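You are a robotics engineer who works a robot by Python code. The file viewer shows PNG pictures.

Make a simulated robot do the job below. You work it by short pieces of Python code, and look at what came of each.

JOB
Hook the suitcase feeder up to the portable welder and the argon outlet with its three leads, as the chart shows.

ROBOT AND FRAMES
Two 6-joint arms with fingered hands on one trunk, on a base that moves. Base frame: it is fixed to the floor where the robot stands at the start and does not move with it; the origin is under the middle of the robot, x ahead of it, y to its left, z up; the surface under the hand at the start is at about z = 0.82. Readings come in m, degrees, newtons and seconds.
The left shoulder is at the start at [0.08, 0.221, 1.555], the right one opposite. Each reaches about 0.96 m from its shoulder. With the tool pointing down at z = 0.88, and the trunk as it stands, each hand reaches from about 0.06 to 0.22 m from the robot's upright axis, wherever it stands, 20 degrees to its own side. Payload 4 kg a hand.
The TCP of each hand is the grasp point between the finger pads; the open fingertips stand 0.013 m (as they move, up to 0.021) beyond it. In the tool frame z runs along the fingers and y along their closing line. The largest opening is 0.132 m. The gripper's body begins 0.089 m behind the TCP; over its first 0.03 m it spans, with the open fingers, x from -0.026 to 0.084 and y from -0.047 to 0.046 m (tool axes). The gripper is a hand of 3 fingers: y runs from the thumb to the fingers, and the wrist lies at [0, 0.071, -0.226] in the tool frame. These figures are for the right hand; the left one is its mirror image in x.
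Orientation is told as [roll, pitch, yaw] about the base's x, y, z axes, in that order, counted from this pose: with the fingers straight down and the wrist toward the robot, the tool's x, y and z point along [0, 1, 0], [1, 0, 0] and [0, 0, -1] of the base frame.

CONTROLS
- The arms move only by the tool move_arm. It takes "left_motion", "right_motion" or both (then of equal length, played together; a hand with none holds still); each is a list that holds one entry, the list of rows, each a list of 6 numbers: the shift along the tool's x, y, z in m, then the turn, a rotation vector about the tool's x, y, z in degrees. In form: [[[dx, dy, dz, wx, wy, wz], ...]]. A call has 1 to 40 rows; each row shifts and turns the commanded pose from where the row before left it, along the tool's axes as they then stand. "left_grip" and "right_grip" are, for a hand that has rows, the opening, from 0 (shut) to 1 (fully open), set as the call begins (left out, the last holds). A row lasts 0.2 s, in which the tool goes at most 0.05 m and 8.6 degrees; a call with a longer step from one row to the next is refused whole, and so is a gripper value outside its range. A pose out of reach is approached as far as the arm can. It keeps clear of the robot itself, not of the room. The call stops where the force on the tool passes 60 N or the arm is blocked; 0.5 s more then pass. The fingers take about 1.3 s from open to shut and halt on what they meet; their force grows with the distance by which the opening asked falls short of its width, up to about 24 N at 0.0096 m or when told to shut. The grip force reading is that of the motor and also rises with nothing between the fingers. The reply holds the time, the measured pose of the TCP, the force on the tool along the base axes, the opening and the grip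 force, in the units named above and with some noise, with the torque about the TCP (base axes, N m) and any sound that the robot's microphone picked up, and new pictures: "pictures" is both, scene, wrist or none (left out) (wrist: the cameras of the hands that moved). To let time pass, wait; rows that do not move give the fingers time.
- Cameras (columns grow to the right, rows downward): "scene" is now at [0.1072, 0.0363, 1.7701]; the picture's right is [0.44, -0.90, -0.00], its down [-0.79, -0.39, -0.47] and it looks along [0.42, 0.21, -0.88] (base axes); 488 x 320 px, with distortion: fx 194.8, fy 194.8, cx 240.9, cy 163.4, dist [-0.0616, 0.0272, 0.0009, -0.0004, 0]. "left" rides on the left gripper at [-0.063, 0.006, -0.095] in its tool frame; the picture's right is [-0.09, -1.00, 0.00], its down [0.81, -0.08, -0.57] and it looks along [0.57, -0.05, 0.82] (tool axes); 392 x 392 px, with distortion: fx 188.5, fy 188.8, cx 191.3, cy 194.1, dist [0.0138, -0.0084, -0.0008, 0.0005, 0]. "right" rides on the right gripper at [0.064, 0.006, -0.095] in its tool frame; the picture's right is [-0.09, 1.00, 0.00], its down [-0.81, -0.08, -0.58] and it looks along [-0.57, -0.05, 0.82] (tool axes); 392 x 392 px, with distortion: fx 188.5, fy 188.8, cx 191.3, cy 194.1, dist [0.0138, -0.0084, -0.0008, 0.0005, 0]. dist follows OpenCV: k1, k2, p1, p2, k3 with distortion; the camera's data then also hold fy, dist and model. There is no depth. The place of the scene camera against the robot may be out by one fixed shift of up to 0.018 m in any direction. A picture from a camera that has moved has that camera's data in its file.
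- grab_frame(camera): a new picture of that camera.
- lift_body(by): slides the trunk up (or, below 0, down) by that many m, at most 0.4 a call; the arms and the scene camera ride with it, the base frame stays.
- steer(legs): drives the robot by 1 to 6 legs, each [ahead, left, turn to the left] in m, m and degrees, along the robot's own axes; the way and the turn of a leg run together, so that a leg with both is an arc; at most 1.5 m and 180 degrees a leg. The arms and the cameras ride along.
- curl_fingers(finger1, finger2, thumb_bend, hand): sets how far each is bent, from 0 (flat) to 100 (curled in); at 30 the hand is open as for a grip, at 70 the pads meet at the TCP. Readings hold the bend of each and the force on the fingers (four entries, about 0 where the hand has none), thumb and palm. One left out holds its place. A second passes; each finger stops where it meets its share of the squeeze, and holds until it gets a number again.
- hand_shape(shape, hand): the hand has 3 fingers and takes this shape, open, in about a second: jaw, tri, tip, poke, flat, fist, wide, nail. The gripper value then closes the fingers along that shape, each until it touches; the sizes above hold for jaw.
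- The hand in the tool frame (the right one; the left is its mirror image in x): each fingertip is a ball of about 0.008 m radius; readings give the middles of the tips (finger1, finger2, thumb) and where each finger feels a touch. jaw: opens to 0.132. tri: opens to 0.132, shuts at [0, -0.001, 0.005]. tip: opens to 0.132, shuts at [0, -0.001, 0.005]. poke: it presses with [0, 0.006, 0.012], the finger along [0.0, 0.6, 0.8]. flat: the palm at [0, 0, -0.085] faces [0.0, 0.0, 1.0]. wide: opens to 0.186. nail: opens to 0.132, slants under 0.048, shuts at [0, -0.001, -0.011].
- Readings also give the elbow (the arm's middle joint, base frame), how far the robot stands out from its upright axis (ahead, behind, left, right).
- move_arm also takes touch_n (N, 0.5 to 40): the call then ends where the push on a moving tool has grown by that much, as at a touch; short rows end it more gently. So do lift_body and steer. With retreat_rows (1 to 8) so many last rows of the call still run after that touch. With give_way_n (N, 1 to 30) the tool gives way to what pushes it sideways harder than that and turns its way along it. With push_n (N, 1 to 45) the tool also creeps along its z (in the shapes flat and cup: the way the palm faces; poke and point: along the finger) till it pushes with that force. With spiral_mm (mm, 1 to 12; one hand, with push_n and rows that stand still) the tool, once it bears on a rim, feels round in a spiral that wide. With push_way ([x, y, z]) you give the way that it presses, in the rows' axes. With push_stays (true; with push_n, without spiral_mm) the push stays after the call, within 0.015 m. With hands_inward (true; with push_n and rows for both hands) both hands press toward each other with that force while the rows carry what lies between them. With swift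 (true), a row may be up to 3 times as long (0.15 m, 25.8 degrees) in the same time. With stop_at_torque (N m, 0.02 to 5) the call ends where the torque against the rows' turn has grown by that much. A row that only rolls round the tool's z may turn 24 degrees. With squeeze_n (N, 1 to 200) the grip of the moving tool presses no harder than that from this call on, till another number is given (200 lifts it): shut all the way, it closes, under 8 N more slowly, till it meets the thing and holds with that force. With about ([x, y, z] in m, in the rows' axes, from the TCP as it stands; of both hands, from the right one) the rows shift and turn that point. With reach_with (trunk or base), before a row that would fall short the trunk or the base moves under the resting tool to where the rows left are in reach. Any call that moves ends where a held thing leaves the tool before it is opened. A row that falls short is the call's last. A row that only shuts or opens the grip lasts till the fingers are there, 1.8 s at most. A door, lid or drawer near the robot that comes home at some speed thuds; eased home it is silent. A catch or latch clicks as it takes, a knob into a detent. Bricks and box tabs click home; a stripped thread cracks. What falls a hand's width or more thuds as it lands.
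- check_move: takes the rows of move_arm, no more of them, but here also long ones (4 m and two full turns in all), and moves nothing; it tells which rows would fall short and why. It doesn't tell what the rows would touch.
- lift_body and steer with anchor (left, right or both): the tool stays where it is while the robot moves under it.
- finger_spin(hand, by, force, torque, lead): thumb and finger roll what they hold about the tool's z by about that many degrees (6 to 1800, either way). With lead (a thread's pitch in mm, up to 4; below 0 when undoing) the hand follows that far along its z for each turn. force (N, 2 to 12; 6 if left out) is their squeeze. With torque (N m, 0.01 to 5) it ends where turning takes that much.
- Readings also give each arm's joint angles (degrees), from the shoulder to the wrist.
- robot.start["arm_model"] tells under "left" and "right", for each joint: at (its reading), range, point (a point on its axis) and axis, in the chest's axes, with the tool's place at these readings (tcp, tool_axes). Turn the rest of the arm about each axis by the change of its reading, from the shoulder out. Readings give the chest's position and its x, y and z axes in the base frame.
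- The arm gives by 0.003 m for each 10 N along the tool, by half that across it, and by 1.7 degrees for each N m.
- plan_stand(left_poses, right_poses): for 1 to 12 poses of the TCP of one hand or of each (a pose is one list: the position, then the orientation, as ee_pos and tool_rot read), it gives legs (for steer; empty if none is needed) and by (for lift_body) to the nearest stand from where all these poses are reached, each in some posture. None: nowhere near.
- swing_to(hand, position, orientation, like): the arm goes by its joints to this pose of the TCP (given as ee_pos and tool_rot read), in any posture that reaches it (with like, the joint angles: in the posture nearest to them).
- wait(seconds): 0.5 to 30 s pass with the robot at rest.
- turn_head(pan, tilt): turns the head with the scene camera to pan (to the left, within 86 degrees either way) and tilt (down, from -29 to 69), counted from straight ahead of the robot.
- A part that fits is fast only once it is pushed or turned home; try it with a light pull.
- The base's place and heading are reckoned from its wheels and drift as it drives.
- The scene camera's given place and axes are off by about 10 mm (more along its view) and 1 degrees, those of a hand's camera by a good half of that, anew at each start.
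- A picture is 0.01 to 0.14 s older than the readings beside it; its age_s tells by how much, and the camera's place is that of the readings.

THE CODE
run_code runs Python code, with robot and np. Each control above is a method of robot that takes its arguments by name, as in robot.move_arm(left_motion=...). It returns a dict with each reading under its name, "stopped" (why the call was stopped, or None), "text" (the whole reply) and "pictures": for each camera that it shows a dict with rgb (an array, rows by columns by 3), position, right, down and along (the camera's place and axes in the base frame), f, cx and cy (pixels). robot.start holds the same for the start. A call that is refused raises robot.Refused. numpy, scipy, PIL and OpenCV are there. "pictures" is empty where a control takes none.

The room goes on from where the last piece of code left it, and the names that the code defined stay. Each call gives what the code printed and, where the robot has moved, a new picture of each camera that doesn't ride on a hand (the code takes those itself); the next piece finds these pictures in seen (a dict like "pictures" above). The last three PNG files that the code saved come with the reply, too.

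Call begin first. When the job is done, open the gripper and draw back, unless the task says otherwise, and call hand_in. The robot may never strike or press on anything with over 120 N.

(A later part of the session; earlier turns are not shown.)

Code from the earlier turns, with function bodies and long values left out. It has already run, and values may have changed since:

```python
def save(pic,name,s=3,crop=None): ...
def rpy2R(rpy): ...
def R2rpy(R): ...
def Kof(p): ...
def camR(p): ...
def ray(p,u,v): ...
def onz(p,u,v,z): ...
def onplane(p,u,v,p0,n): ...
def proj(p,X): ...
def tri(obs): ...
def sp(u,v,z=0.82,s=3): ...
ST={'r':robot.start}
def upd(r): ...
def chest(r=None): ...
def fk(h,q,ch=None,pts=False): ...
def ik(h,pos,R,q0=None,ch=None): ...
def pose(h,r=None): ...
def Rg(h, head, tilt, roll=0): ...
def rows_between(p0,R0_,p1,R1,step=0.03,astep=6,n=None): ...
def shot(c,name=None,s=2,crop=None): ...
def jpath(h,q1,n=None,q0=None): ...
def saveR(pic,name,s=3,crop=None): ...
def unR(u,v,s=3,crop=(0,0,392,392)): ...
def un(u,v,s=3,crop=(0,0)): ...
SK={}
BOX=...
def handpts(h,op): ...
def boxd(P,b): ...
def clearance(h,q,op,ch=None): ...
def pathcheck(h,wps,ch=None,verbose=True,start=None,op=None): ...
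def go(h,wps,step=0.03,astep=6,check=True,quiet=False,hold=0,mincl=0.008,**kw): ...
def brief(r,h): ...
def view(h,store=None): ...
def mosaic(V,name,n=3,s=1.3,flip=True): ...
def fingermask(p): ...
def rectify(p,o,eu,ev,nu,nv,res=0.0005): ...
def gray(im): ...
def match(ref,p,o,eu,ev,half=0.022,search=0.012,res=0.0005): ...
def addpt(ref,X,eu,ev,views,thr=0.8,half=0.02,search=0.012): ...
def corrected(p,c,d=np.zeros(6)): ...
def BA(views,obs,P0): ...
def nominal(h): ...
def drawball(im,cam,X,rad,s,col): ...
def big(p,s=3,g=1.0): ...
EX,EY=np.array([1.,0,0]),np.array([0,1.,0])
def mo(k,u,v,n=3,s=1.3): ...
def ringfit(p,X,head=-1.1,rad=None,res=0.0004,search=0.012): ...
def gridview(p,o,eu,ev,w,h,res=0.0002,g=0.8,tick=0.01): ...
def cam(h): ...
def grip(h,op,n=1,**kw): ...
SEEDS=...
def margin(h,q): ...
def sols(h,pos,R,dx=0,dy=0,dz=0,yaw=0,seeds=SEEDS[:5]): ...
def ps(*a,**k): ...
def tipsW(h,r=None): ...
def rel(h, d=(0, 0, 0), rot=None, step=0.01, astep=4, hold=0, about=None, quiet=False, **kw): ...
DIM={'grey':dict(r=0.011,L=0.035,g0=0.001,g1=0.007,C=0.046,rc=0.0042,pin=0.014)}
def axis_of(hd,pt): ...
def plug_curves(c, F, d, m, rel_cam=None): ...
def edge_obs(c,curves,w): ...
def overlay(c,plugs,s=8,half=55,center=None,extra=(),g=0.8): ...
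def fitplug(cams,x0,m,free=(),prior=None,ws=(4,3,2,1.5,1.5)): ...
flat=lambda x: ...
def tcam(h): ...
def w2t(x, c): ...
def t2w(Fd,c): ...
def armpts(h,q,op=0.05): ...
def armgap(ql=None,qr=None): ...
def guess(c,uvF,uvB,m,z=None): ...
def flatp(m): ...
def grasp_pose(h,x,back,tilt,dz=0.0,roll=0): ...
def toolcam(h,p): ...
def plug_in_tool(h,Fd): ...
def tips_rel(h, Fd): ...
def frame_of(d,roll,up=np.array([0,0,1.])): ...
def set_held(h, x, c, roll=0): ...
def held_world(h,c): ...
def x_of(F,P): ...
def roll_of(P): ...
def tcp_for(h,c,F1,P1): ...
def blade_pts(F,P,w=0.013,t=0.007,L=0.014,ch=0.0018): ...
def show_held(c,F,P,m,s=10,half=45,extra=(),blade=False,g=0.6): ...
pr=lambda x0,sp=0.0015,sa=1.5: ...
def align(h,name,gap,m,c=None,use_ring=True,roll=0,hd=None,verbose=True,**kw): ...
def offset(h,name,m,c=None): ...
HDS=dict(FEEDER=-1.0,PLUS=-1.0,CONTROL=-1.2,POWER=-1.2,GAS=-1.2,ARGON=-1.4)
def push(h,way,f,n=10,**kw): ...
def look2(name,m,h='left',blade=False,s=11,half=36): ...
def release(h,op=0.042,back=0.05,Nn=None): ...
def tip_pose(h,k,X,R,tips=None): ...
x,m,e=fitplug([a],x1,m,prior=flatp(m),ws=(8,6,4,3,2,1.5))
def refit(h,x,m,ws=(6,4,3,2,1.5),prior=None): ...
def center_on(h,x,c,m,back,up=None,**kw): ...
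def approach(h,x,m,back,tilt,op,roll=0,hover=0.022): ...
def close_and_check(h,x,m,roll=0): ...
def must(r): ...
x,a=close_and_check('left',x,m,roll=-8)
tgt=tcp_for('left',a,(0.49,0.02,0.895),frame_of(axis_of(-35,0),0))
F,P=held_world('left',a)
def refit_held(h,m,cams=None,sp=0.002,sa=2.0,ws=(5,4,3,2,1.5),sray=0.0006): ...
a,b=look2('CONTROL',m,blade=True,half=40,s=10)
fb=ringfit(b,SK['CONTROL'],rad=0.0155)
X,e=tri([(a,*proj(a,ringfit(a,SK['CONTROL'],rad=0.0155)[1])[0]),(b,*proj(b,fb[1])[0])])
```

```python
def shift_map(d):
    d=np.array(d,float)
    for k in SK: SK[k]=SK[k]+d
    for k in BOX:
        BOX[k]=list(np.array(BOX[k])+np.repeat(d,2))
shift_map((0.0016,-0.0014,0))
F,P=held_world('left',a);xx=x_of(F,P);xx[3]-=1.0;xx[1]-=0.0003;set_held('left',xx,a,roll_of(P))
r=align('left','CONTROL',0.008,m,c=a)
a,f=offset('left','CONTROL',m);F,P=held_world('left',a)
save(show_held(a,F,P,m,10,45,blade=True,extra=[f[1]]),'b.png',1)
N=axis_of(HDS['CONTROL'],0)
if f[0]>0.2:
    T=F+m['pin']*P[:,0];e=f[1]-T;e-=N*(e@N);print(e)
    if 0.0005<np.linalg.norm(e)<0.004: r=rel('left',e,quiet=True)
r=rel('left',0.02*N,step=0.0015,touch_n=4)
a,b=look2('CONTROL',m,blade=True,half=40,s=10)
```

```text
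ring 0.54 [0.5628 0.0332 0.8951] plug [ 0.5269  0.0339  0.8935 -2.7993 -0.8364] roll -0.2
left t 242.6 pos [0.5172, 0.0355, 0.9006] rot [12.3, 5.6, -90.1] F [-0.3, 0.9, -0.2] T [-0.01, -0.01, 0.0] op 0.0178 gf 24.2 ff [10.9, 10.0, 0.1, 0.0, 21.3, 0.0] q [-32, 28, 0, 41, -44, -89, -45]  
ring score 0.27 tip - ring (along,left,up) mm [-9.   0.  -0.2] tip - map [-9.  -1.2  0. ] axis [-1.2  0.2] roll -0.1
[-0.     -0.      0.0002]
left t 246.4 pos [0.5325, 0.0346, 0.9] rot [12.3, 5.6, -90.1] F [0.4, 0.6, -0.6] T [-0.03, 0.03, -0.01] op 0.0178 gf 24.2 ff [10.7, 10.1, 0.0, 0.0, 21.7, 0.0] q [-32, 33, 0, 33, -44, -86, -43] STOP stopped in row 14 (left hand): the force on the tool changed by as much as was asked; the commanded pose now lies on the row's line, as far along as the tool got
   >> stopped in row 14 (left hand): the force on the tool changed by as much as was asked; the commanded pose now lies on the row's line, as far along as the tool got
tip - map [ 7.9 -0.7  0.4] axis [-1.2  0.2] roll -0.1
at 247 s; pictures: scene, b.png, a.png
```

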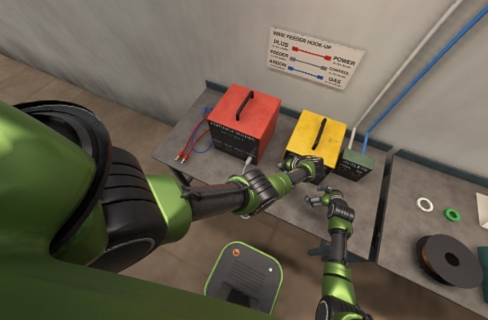

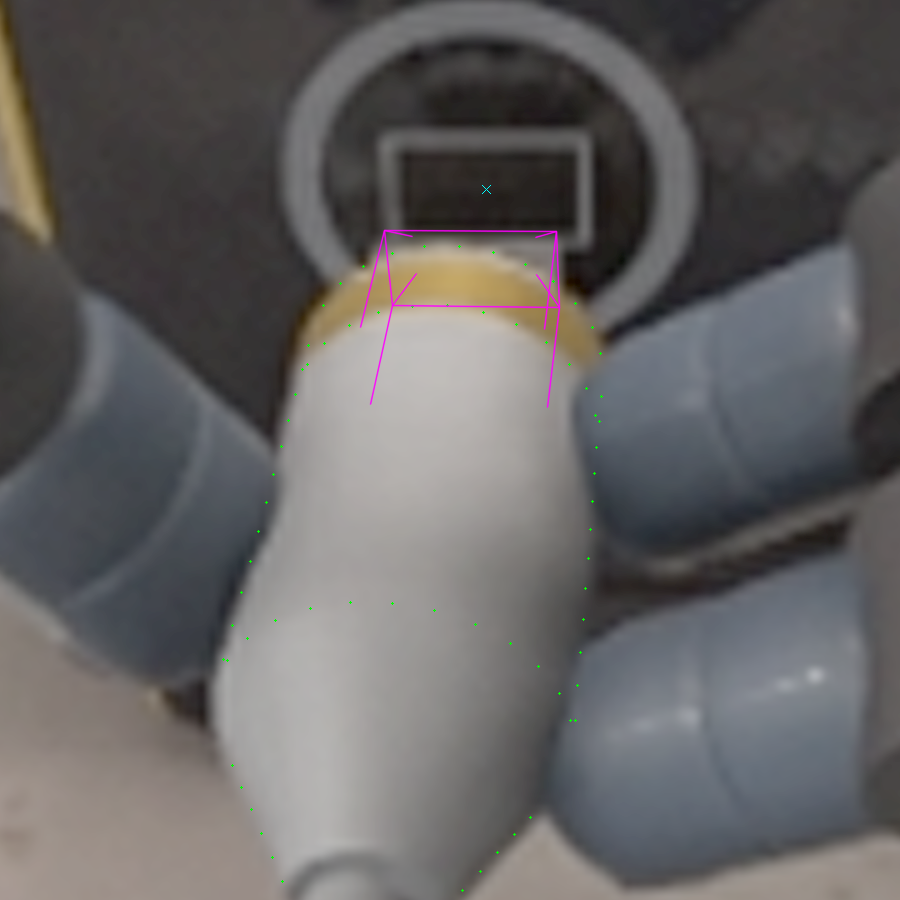

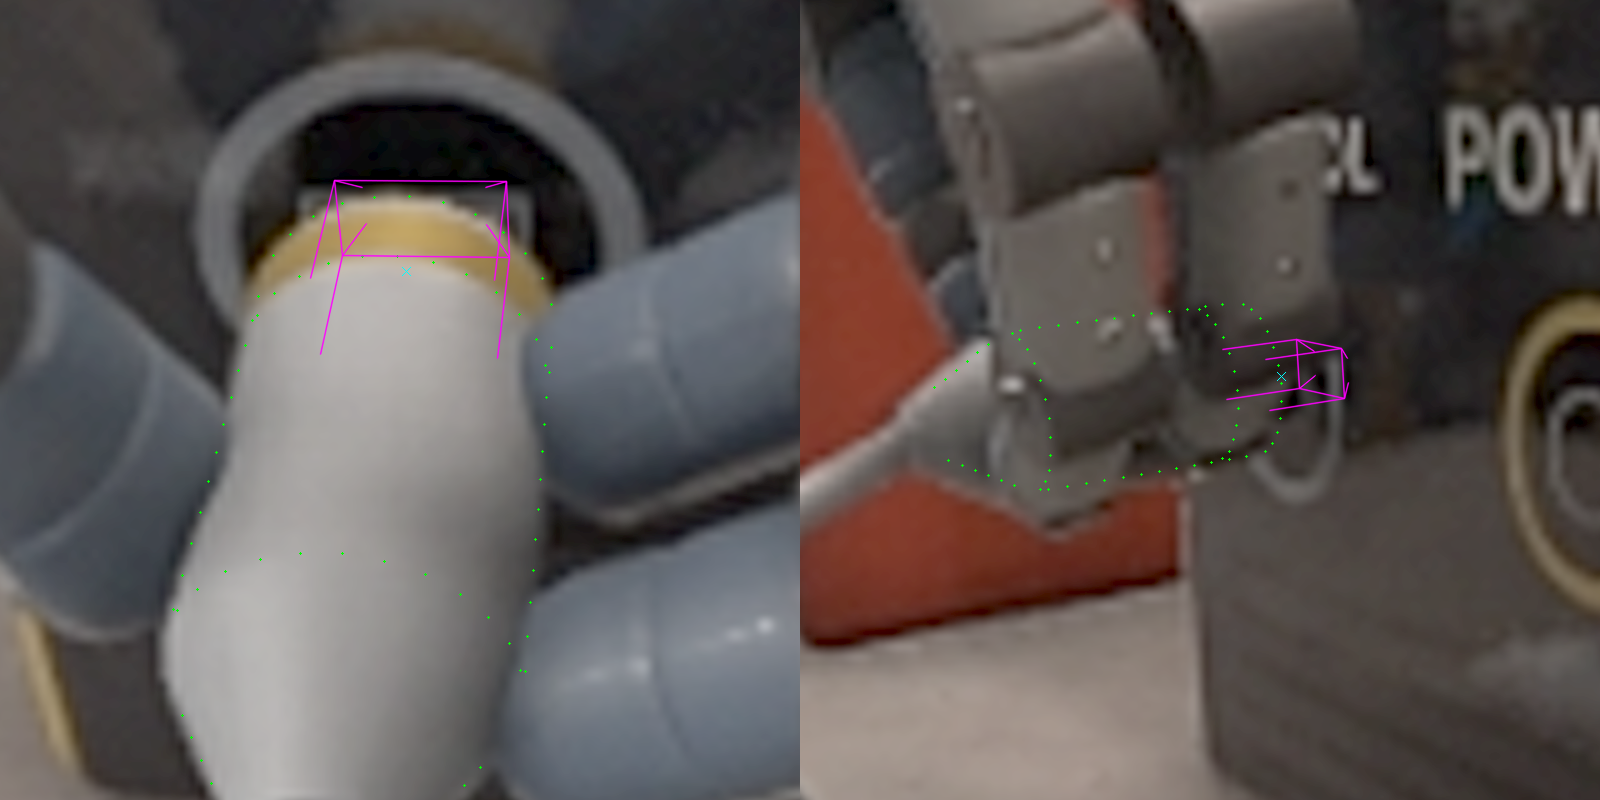

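```python
r=push('left',N,18,15,give_way_n=2)
a,b=look2('CONTROL',m,half=40,s=10)
```

```text
left t 251.0 pos [0.5432, 0.0359, 0.8993] rot [11.9, 5.8, -90.4] F [-15.0, -0.3, 1.8] T [-0.04, 0.03, 0.01] op 0.0199 gf 24.4 ff [12.1, 12.3, 0.0, 0.1, 24.2, 0.0] q [-31, 38, 0, 23, -45, -82, -41]  
   >> heard: snap
moved [10.8  1.3 -0.6]
tip - map [16.6  1.7 -1.6] axis [-1.3 -0.4] roll -0.0
at 252 s; pictures: scene, a.png
```

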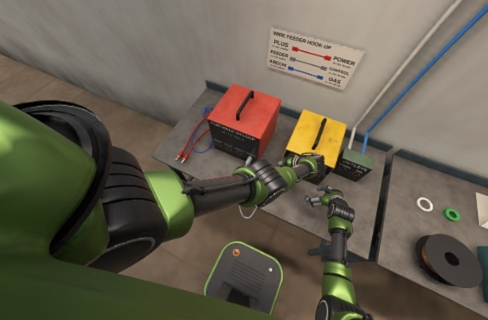

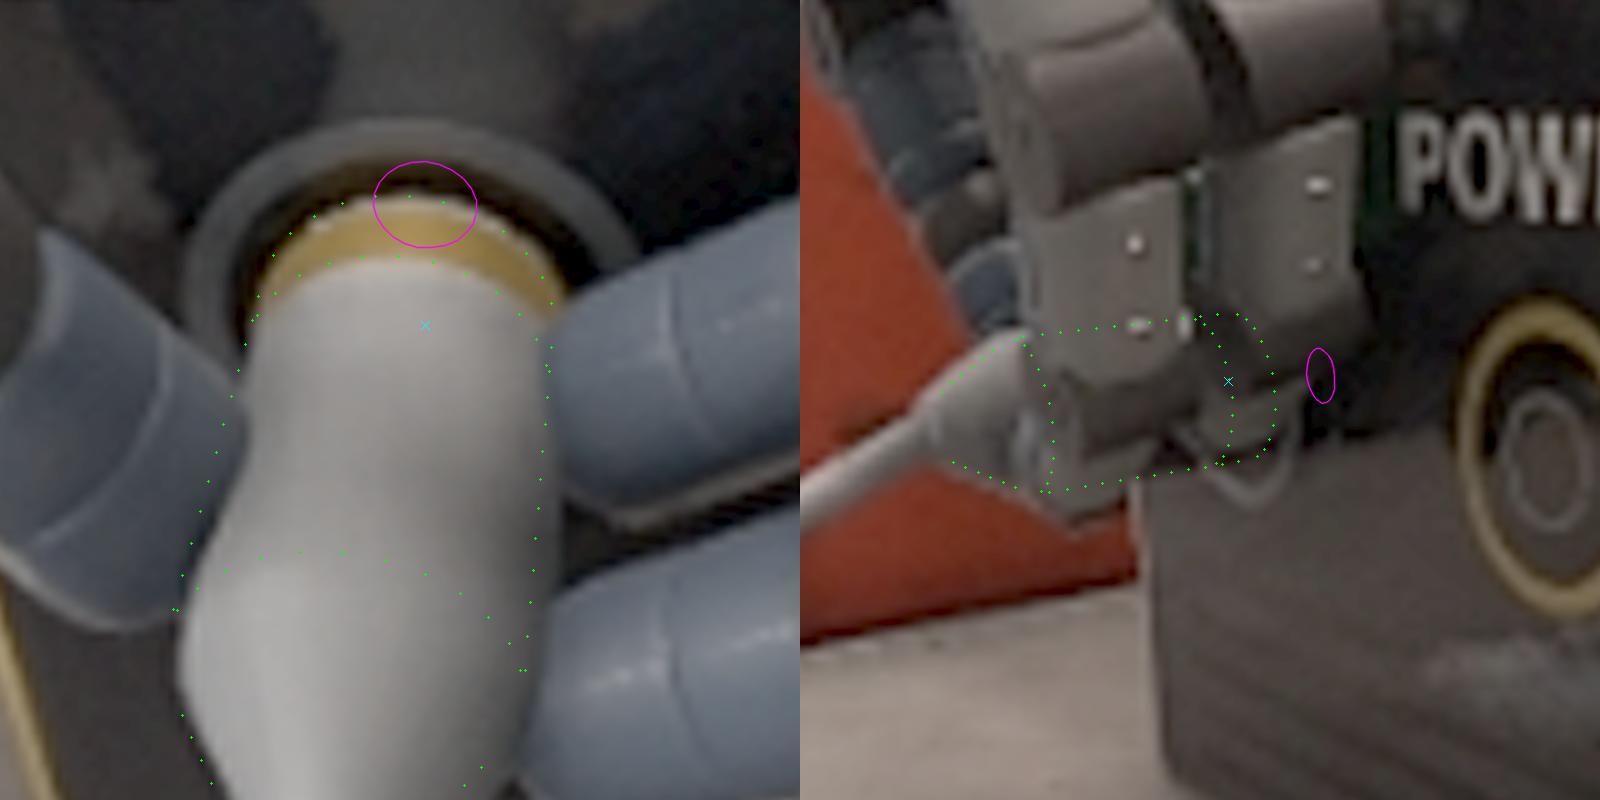

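```python
def pulltest(h,Nn):
    p0=pose(h)[0];r=push(h,-Nn,4,8);mv=(pose(h)[0]-p0)@Nn;fx=np.array(r[h+'_contact_force'])@Nn
    print('pull: moved %.1f mm, force %.1f'%(mv*1000,fx));ok=mv>-0.006 and fx>2.5
    if ok: push(h,Nn,2,5)
    return ok
ok=pulltest('left',N)
if ok:
    r=release('left',0.036,Nn=N)
    r=rel('left',(-0.05,0.02,0.02),step=0.015)
b=cam('right');saveR(b,'b.png',3)
x,_,e=fitplug([b],np.r_[SK['CONTROL']-0.001*N,-1,0],m,prior=lambda x:np.r_[(x[1]-SK['CONTROL'][1])/0.0005,(x[3]+1)/1]);print(x,e)
save(overlay(b,[(x,m)],12,35,extra=[SK['CONTROL']]),'a.png',1)
```

```text
left t 253.9 pos [0.5412, 0.0352, 0.9004] rot [12.5, 5.5, -90.2] F [4.6, 2.0, -4.0] T [-0.03, 0.04, 0.07] op 0.0198 gf 24.2 ff [11.7, 9.7, 0.1, 0.0, 22.7, 0.0] q [-31, 35, 0, 30, -44, -84, -42]  
moved [-2.1 -0.7  1. ]
pull: moved -2.1 mm, force 4.6
left t 255.1 pos [0.5416, 0.0353, 0.9003] rot [12.2, 5.6, -90.2] F [-3.2, 1.1, -3.2] T [-0.06, 0.04, 0.01] op 0.0198 gf 24.1 ff [11.8, 10.0, 0.0, 0.0, 22.7, 0.0] q [-31, 36, 0, 28, -44, -84, -42]  
moved [ 0.4  0.1 -0.1]
left t 260.1 pos [0.519, 0.0294, 0.9504] rot [12.1, 5.6, -90.2] F [0.2, 0.4, -0.4] T [-0.01, 0.02, 0.01] op 0.0365 gf 0.0 ff [0.0, 0.1, 0.0, 0.0, 0.0, 0.0] q [-33, 25, 0, 56, -44, -97, -53]  
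left t 261.3 pos [0.4694, 0.05, 0.9705] rot [12.2, 5.6, -90.2] F [1.5, -0.4, 0.3] T [-0.01, 0.04, -0.01] op 0.0365 gf 0.1 ff [0.0, 0.0, 0.1, 0.0, 0.0, 0.0] q [-34, 14, 0, 74, -45, -104, -58]  
[ 0.5625  0.0331  0.8948 -0.8344  0.2347] 0.241
at 262 s; pictures: scene, b.png, a.png
```

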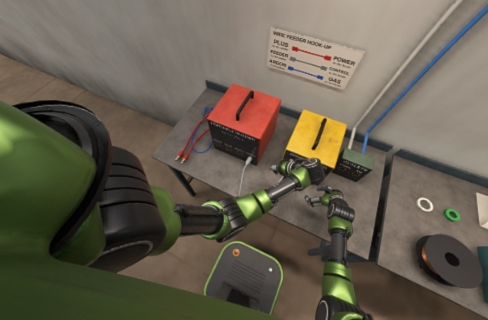

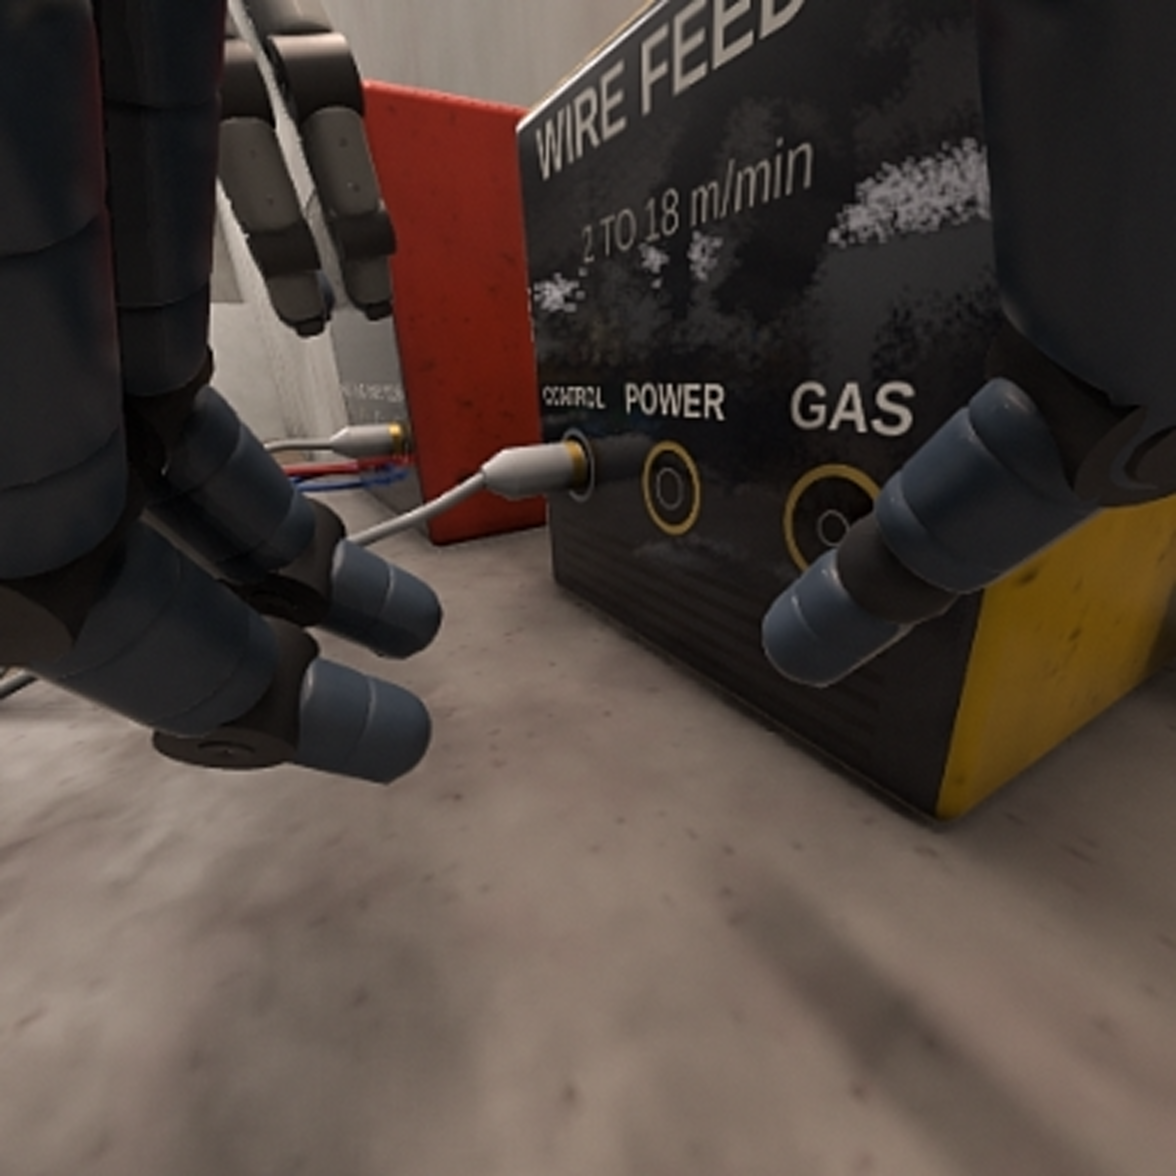

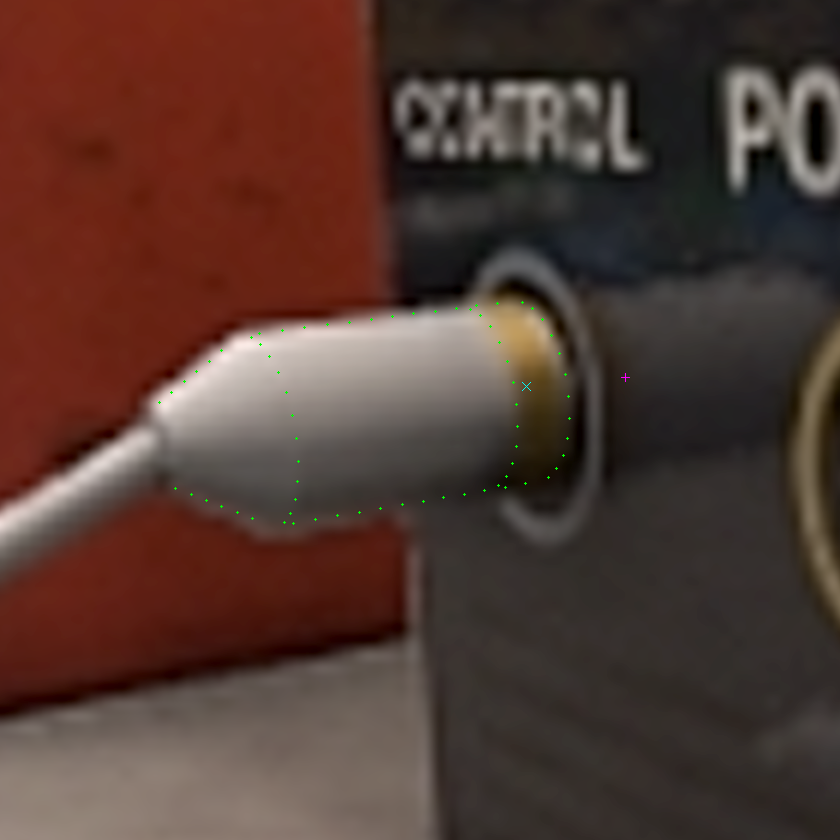

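```python
r=must(go('left',[((0.40,0.16,1.0),Rg('left',0,20)),((0.38,0.27,1.0),Rg('left',0,20))],grip=0.1/0.132))
r=must(go('right',[((0.43,-0.15,0.96),Rg('right',30,25)),((0.38,-0.22,1.0),Rg('right',0,20))],grip=0.1/0.132))
r=upd(robot.steer(legs=[[0,0.55,0]]));print(r['robot x, y, heading'],r['stopped'],r['left_ee_pos'],r['right_ee_pos'])
r=upd(robot.turn_head(pan=0,tilt=60));S=shot('scene','b.png',3)
a=cam('left');b=cam('right');mosaic([a,b],'a.png',2,2)
for n in('PLUS','FEEDER'): print(n,SK[n],ringfit(b,SK[n],rad=0.0155,search=0.02))
```

```text
left t 264.3 pos [0.3799, 0.2702, 0.9995] rot [20.1, 0.2, -89.8] F [-0.2, -0.4, -0.6] T [0.01, -0.01, 0.02] op 0.0991 gf 0.0 ff [0.1, 0.0, 0.0, 0.0, 0.1, 0.0] q [-5, -17, 0, 113, -42, -82, -77]  
right t 267.4 pos [0.3785, -0.2189, 0.9988] rot [-20.1, 0.2, 89.9] F [0.0, -0.5, -0.1] T [0.0, 0.01, -0.05] op 0.0986 gf 0.1 ff [0.0, 0.0, 0.1, 0.0, 0.1, 0.0] q [-15, -16, 0, 112, -44, -89, -70]  
[-0.055, 0.5543, -0.0] None [0.3771, 0.8244, 0.9996] [0.3761, 0.3376, 0.9993]
PLUS [0.5374 0.3627 0.8946] (0.7438749670982361, array([0.5376, 0.3722, 0.8889]), 0.0155)
FEEDER [0.5354 0.2315 0.8945] (0.15008822083473206, array([0.5354, 0.2322, 0.9087]), 0.0155)
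at 273 s; pictures: scene, b.png, a.png
```

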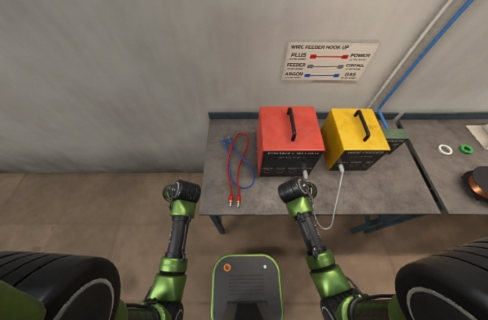

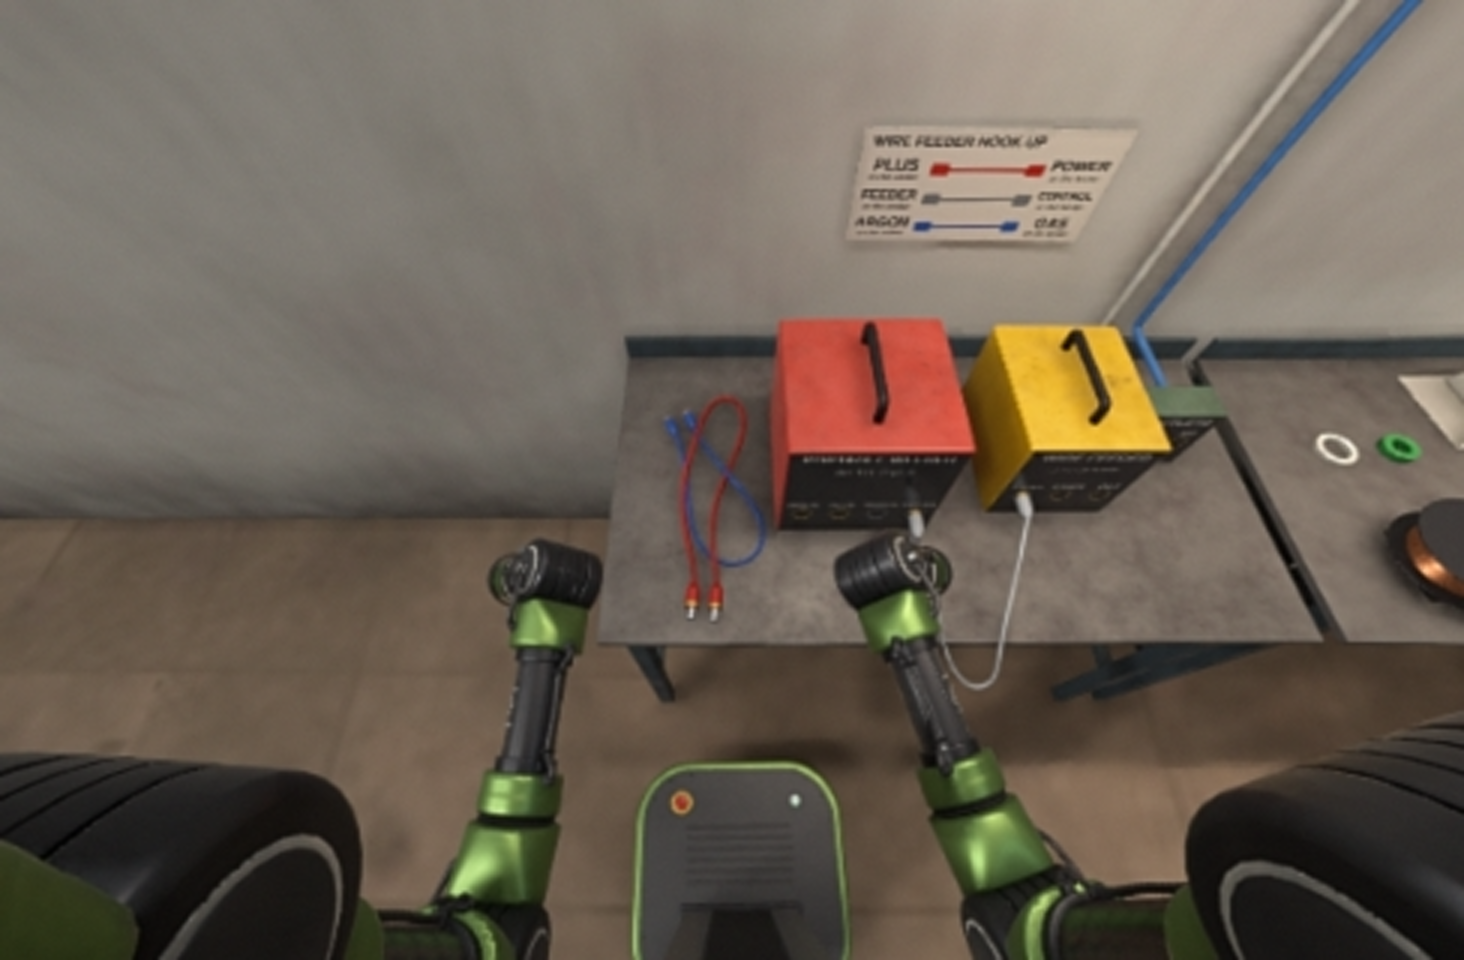

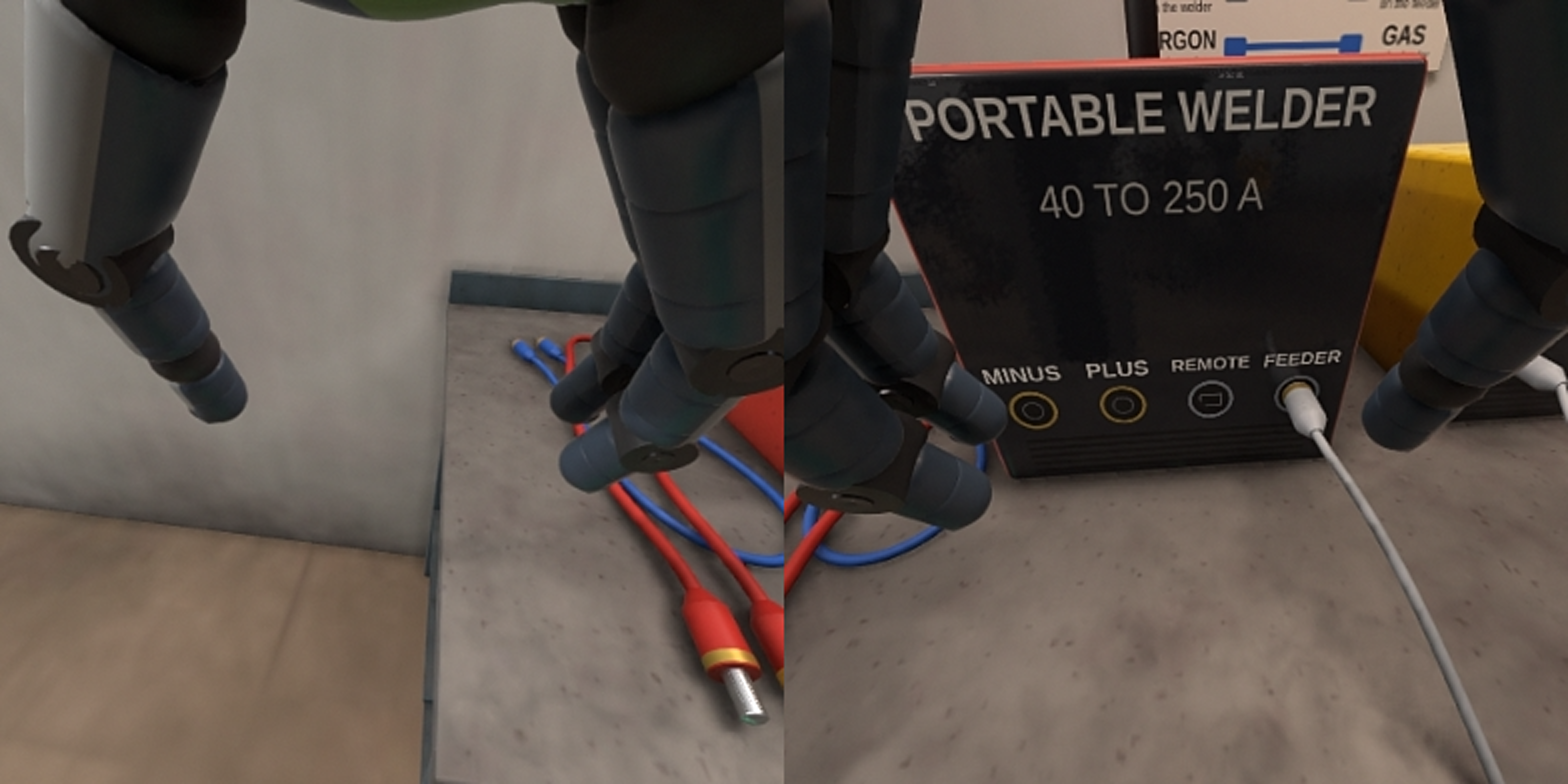

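```python
SK['MINUS']=2*SK['PLUS']-(SK['PLUS']+SK['FEEDER'])/2;SK['REMOTE']=(SK['PLUS']+SK['FEEDER'])/2
def localize(c,names,search=0.02,apply=True,thr=0.55):
    ds=[]
    for n in names:
        f=ringfit(c,SK[n],rad=0.0155,search=search)
        if f[0]>thr:
            X=onz(c,*proj(c,f[1])[0],SK[n][2]);ds.append(X-SK[n]);print(n,round(f[0],2),(ds[-1]*1000).round(1))
    if ds and apply: shift_map(np.mean(ds,0))
localize(b,['MINUS','PLUS','REMOTE'])
r=must(go('left',[((0.40,0.66,0.94),Rg('left',-5,8))],grip=1))
a1=cam('left');saveR(a1,'a.png',3)
r=must(go('left',[((0.52,0.65,0.93),Rg('left',0,15))]))
a2=cam('left');saveR(a2,'b.png',3)
```

```text
MINUS 0.75 [-7.3  9.2  0. ]
PLUS 0.74 [-7.7  8.5  0. ]
REMOTE 0.7 [-8.2  7.9  0. ]
left t 275.3 pos [0.4002, 0.6596, 0.9396] rot [8.0, 0.3, -95.1] F [-0.6, 0.2, 0.9] T [-0.01, -0.01, 0.0] op 0.1319 gf 0.0 ff [0.0, 0.1, 0.0, 0.0, 0.0, 0.0] q [-28, 0, 0, 88, -40, -98, -66]  
left t 277.4 pos [0.5207, 0.6497, 0.9286] rot [14.9, -0.4, -89.9] F [0.0, -0.2, 0.4] T [-0.01, 0.0, 0.0] op 0.1319 gf 0.1 ff [0.0, 0.1, 0.0, 0.0, 0.1, 0.0] q [-24, 16, 0, 66, -42, -88, -57]
at 278 s; pictures: scene, a.png, b.png
```

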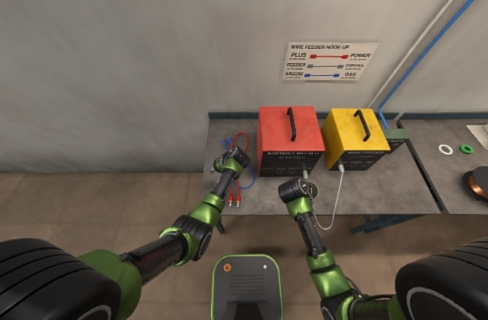

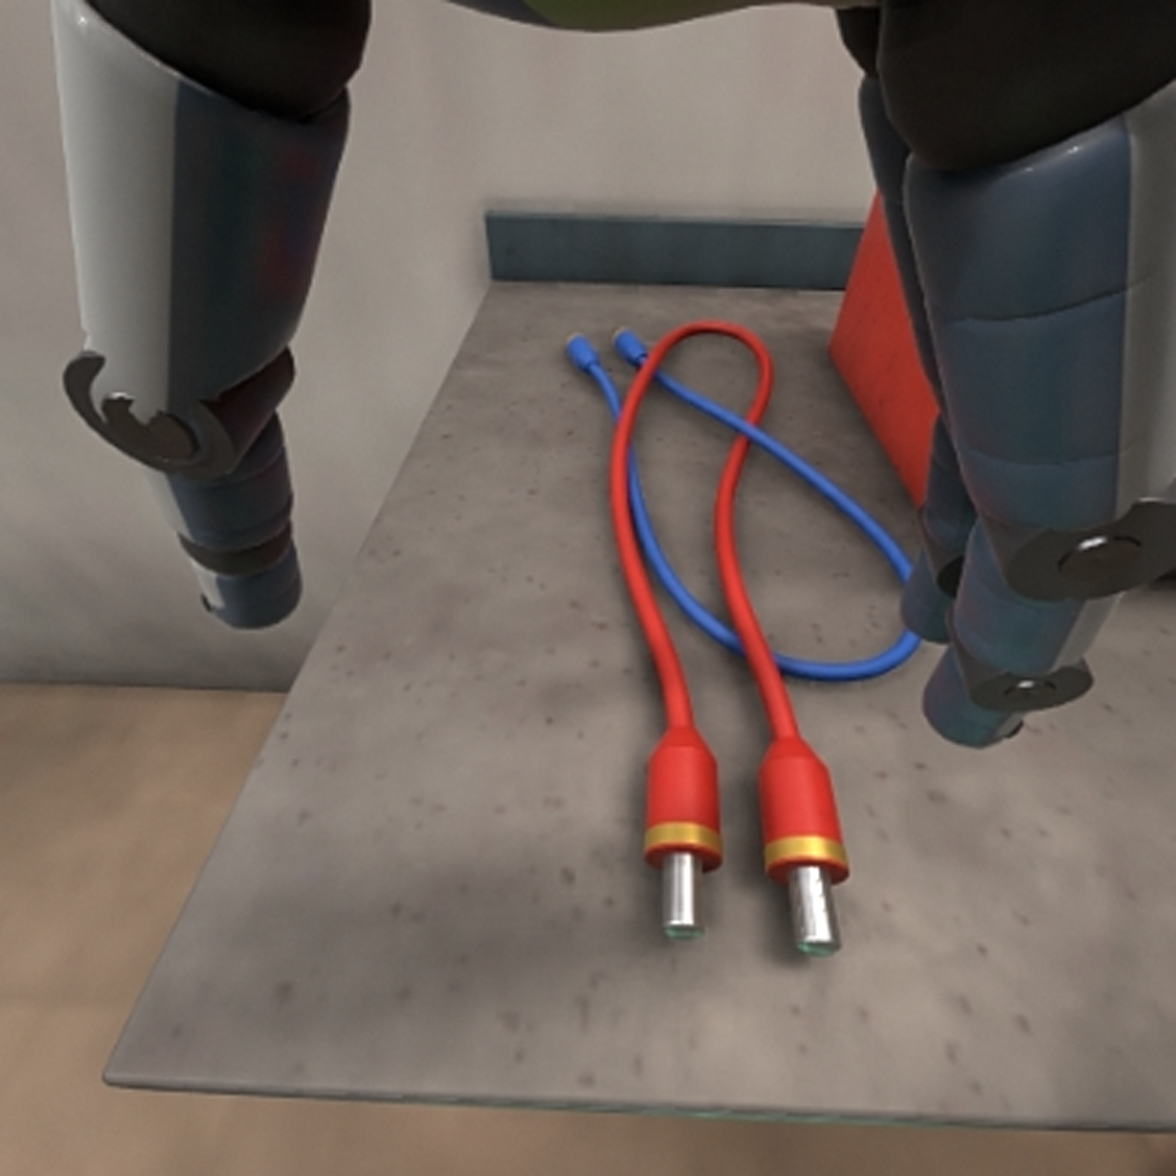

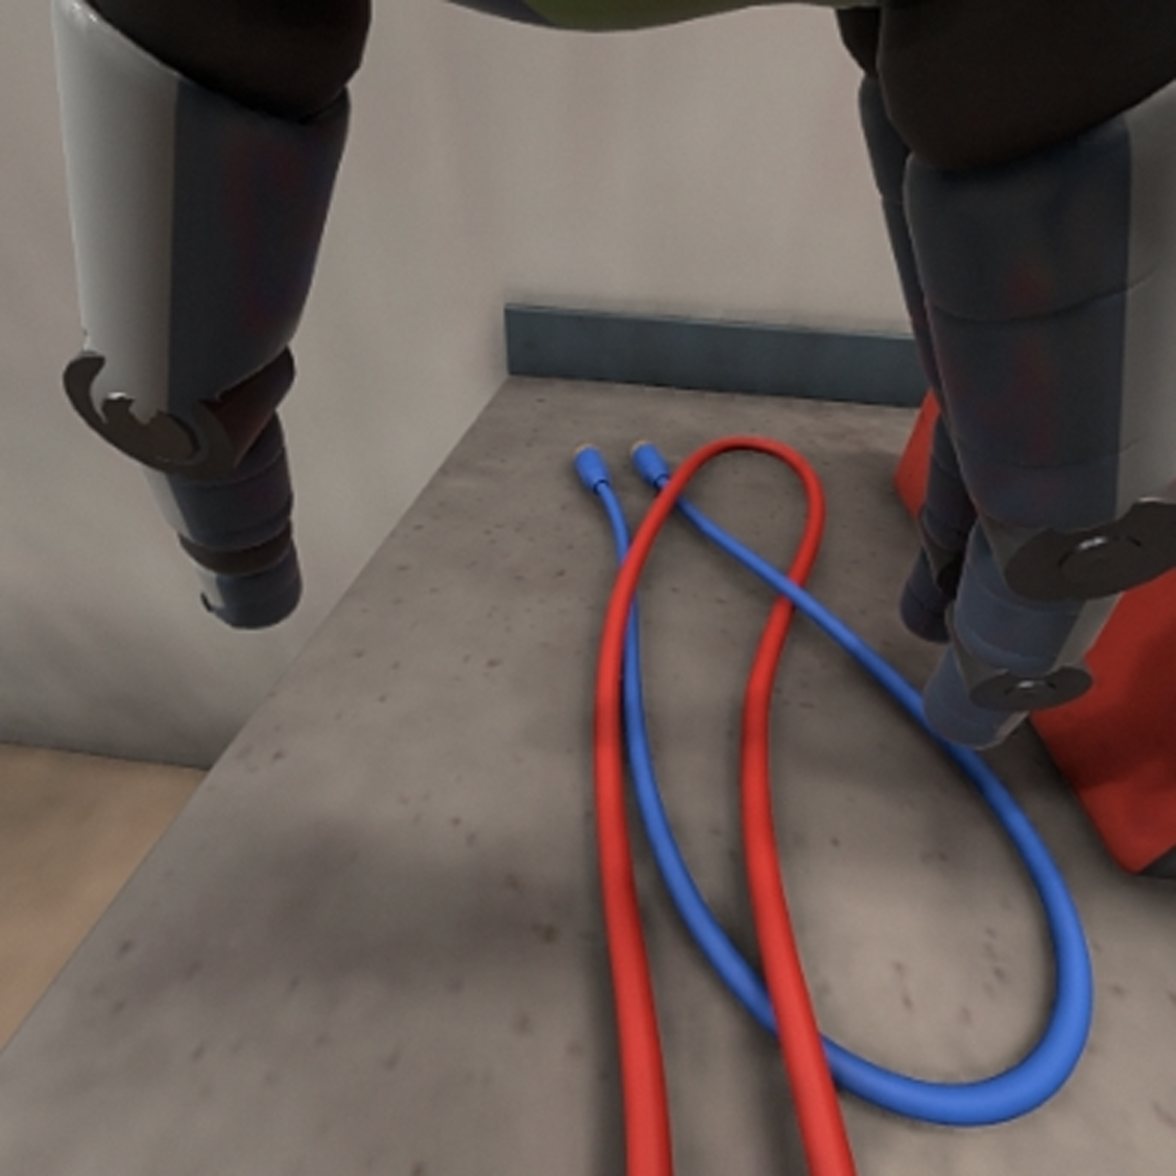

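```python
save(np.hstack([gridview(c,(0.62,0.62,0.828),-EY,-EX,0.40,0.66,0.0006,tick=0.04) for c in(a1,a2)]),'a.png',1)
print('leg foot',onz(S,*un(668,697),0.0),'base corners',onz(S,*un(636,790),0.3),onz(S,*un(848,790),0.3),onz(S,*un(742,762),0.3))
DIM['red']=dict(r=0.013,L=0.036,g0=0.001,g1=0.007,C=0.05,rc=0.0055,pin=0.02,rp=0.006)
for uF,uB in[((683,850),(679,730)),((807,866),(786,738))]:
    x0=guess(a1,unR(*uF),unR(*uB),DIM['red']);print(x0,np.linalg.norm(onz(a1,*unR(*uF),0.835)-onz(a1,*unR(*uB),0.835)))
    x,mm,e=fitplug([a1],x0,DIM['red'],free=('r','L','g1','C'),prior=lambda x:np.array([(x[2]-0.8215-x[5])/0.0002,x[4]/0.1]));print(x,mm,e)
save(overlay(a1,[(x,mm)],9,50),'b.png',1)
```

```text
leg foot [0.3942 0.7185 0.    ] base corners [0.1291 0.7565 0.3   ] [0.1275 0.2646 0.3   ] [0.1895 0.5098 0.3   ]
[  0.3921   0.6285   0.835  176.7598   0.    ] 0.043391165460169315
[  0.3954   0.6279   0.8336 175.4042  -0.0037] {'r': np.float64(0.01206341107119349), 'L': np.float64(0.028098651642713662), 'g0': 0.001, 'g1': np.float64(0.0014272773917858538), 'C': np.float64(0.04072685371905417), 'rc': 0.0055, 'pin': 0.02, 'rp': 0.006} 0.052
[  0.388    0.5895   0.835  175.9613   0.    ] 0.04511907240783566
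[  0.3861   0.5896   0.8337 174.9909   0.0007] {'r': np.float64(0.012169352503700976), 'L': np.float64(0.03523411529072018), 'g0': 0.001, 'g1': np.float64(0.0070516267076083895), 'C': np.float64(0.04588452260993162), 'rc': 0.0055, 'pin': 0.02, 'rp': 0.006} 0.118
at 278 s; pictures: a.png, b.png
```

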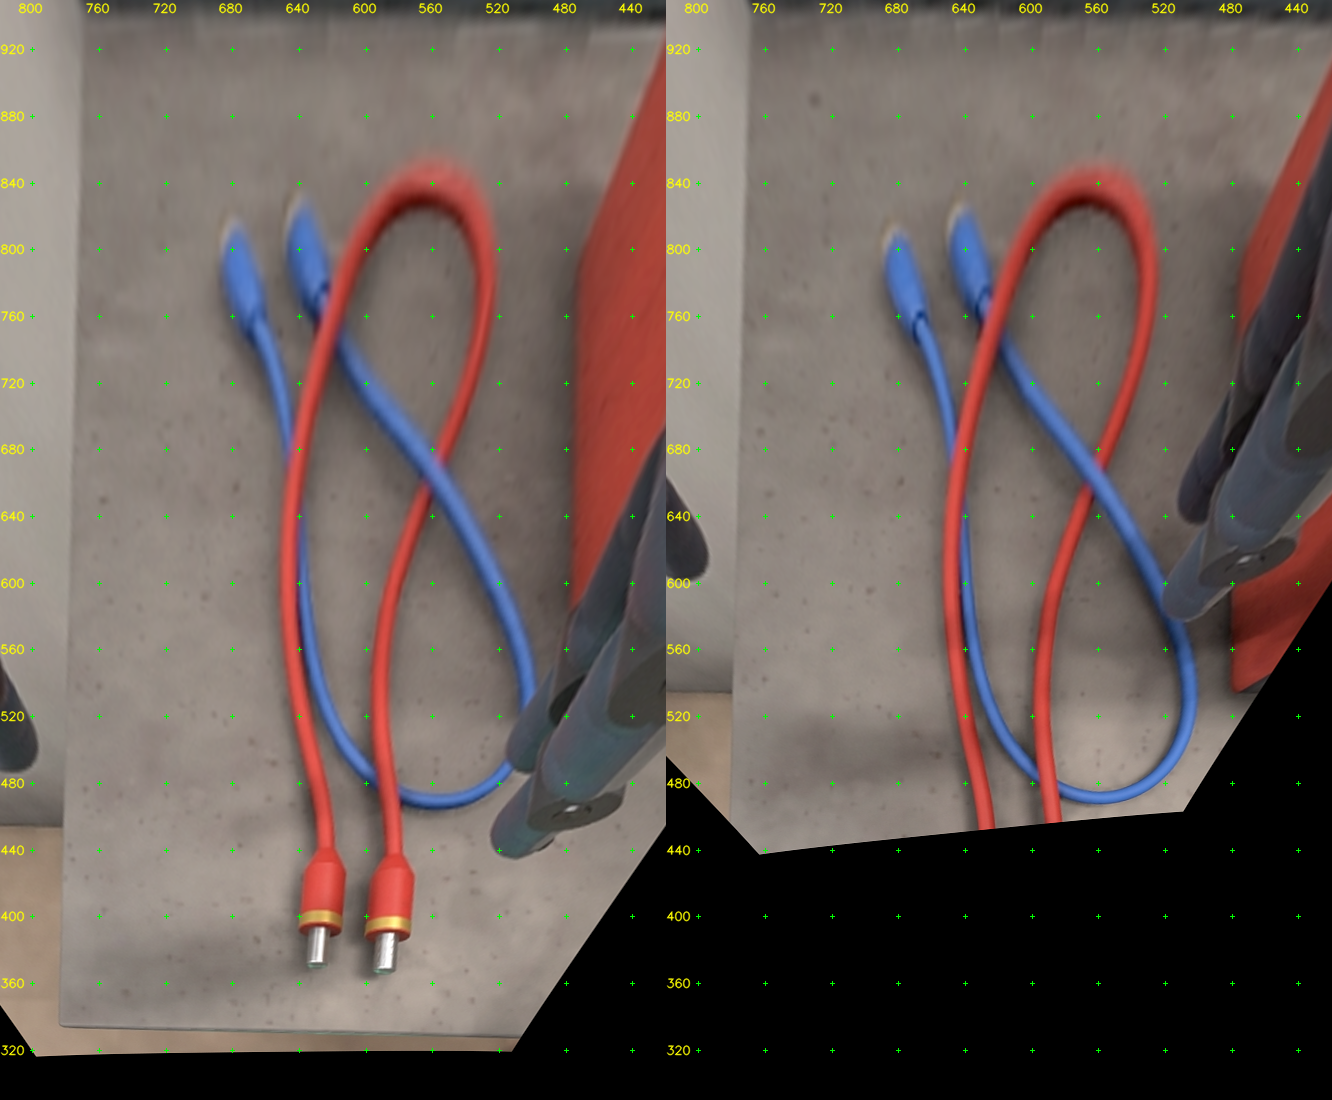

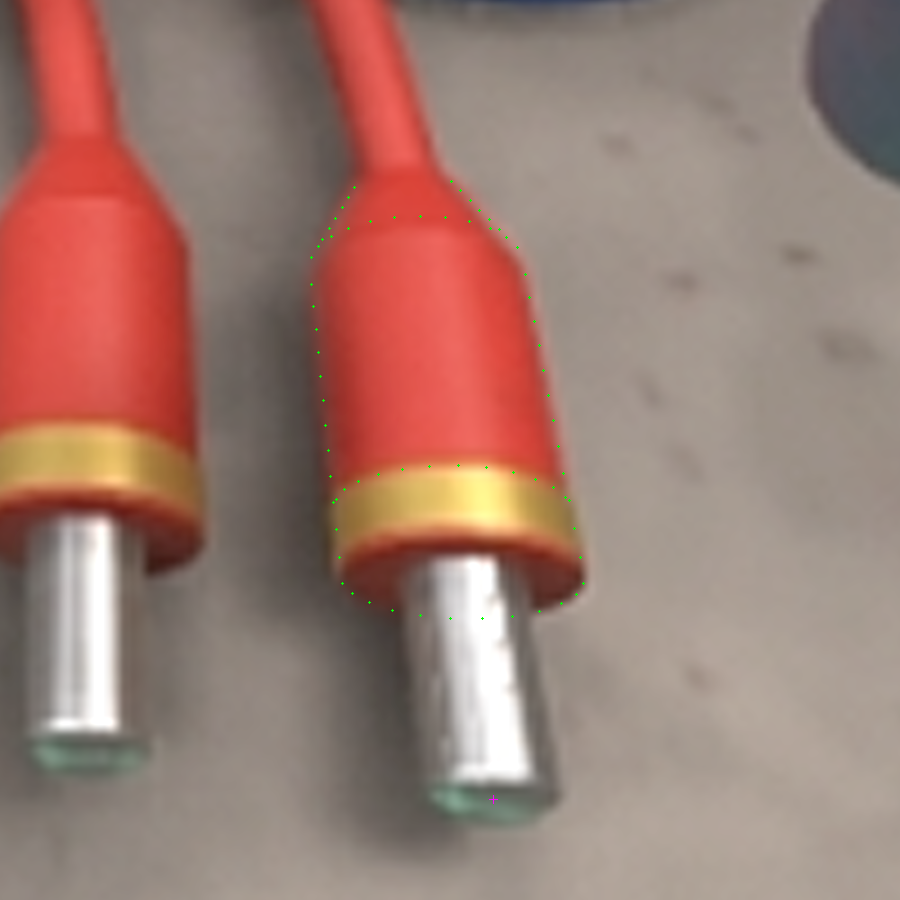

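```python
DIM['red']=dict(r=0.012,L=0.0345,g0=0.001,g1=0.007,C=0.046,rc=0.0055,pin=0.02,rp=0.006)
print(chest()[0])
for dz in(-0.15,-0.2,-0.25):
    k=dict(dx=0.105,dy=-0.06,dz=dz,seeds=SEEDS[:1])
    print(dz,'grab',ps('left',(0.71,0.633,0.836),Rg('left',-12,5),**k),'drop',ps('left',(0.81,0.70,0.84),Rg('left',-10,5),**k),'BR',ps('left',(0.79,0.633,0.835),Rg('left',12,5),**k),'up',ps('left',(0.6,0.58,0.95),Rg('left',0,5),**k),
      'R park',ps('right',(0.42,0.15,1.02),Rg('right',0,20),**k),ps('right',(0.42,0.34,1.0),Rg('right',0,20),**k))
```

```text
[-0.0493  0.5528  1.5847]
-0.15 grab [[-15, 31, 53, -40, -83, -81]] drop [] BR [] up [] R park [[13, -19, 144, -35, -95, -109]] []
-0.2 grab [[-15, 30, 63, -40, -91, -87]] drop [] BR [] up [] R park [] []
-0.25 grab [[-15, 30, 71, -40, -97, -92]] drop [[-7, 50, 36, -40, -81, -87]] BR [] up [] R park [] []
at 278 s; pictures: none, as the robot has not moved
```

```python
for bx,by in[(0.11,0.42),(0.14,0.42)]:
  for dz in(-0.05,-0.10,-0.15):
    k=dict(dx=bx+0.055,dy=by-0.554,dz=dz,seeds=SEEDS[:1])
    print(bx,dz,'grab',ps('left',(0.71,0.633,0.836),Rg('left',-12,5),**k),'drop',ps('left',(0.81,0.70,0.84),Rg('left',-10,8),**k),'BR',ps('left',(0.79,0.633,0.835),Rg('left',12,6),**k),'up',ps('left',(0.6,0.58,0.92),Rg('left',0,6),**k),
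      'R park',ps('right',(0.43,0.05,1.05),Rg('right',0,30),**k))
save(shot('scene'),'a.png',6,(160,220,330,320))
print(ST['r']['stands out'])
```

```text
0.11 -0.05 grab [[-8, 22, 50, -43, -70, -78]] drop [] BR [] up [[-19, 4, 89, -40, -100, -74]] R park [[31, -37, 139, -24, -59, -106]]
0.11 -0.1 grab [[-8, 19, 64, -41, -78, -85]] drop [[0, 40, 29, -44, -62, -77]] BR [] up [[-18, 4, 98, -41, -106, -79]] R park [[31, -35, 146, -22, -68, -110]]
0.11 -0.15 grab [[-8, 17, 75, -40, -85, -91]] drop [[0, 34, 48, -40, -72, -87]] BR [[-8, 40, 37, -39, -88, -63]] up [[-18, 5, 105, -43, -112, -85]] R park []
0.14 -0.05 grab [[-9, 16, 59, -42, -73, -79]] drop [[0, 43, 12, -51, -53, -66]] BR [] up [[-20, -1, 94, -40, -101, -73]] R park [[38, -42, 141, -19, -54, -112]]
0.14 -0.1 grab [[-9, 13, 72, -40, -80, -86]] drop [[0, 30, 46, -42, -67, -83]] BR [[-8, 37, 34, -39, -83, -58]] up [[-20, 0, 102, -41, -108, -79]] R park []
0.14 -0.15 grab [[-9, 12, 81, -40, -87, -92]] drop [[0, 27, 60, -39, -75, -90]] BR [[-8, 32, 51, -39, -93, -66]] up [[-20, 1, 109, -44, -114, -85]] R park []
[0.596, 0.29, 0.315, 0.309]
at 278 s; pictures: a.png
```

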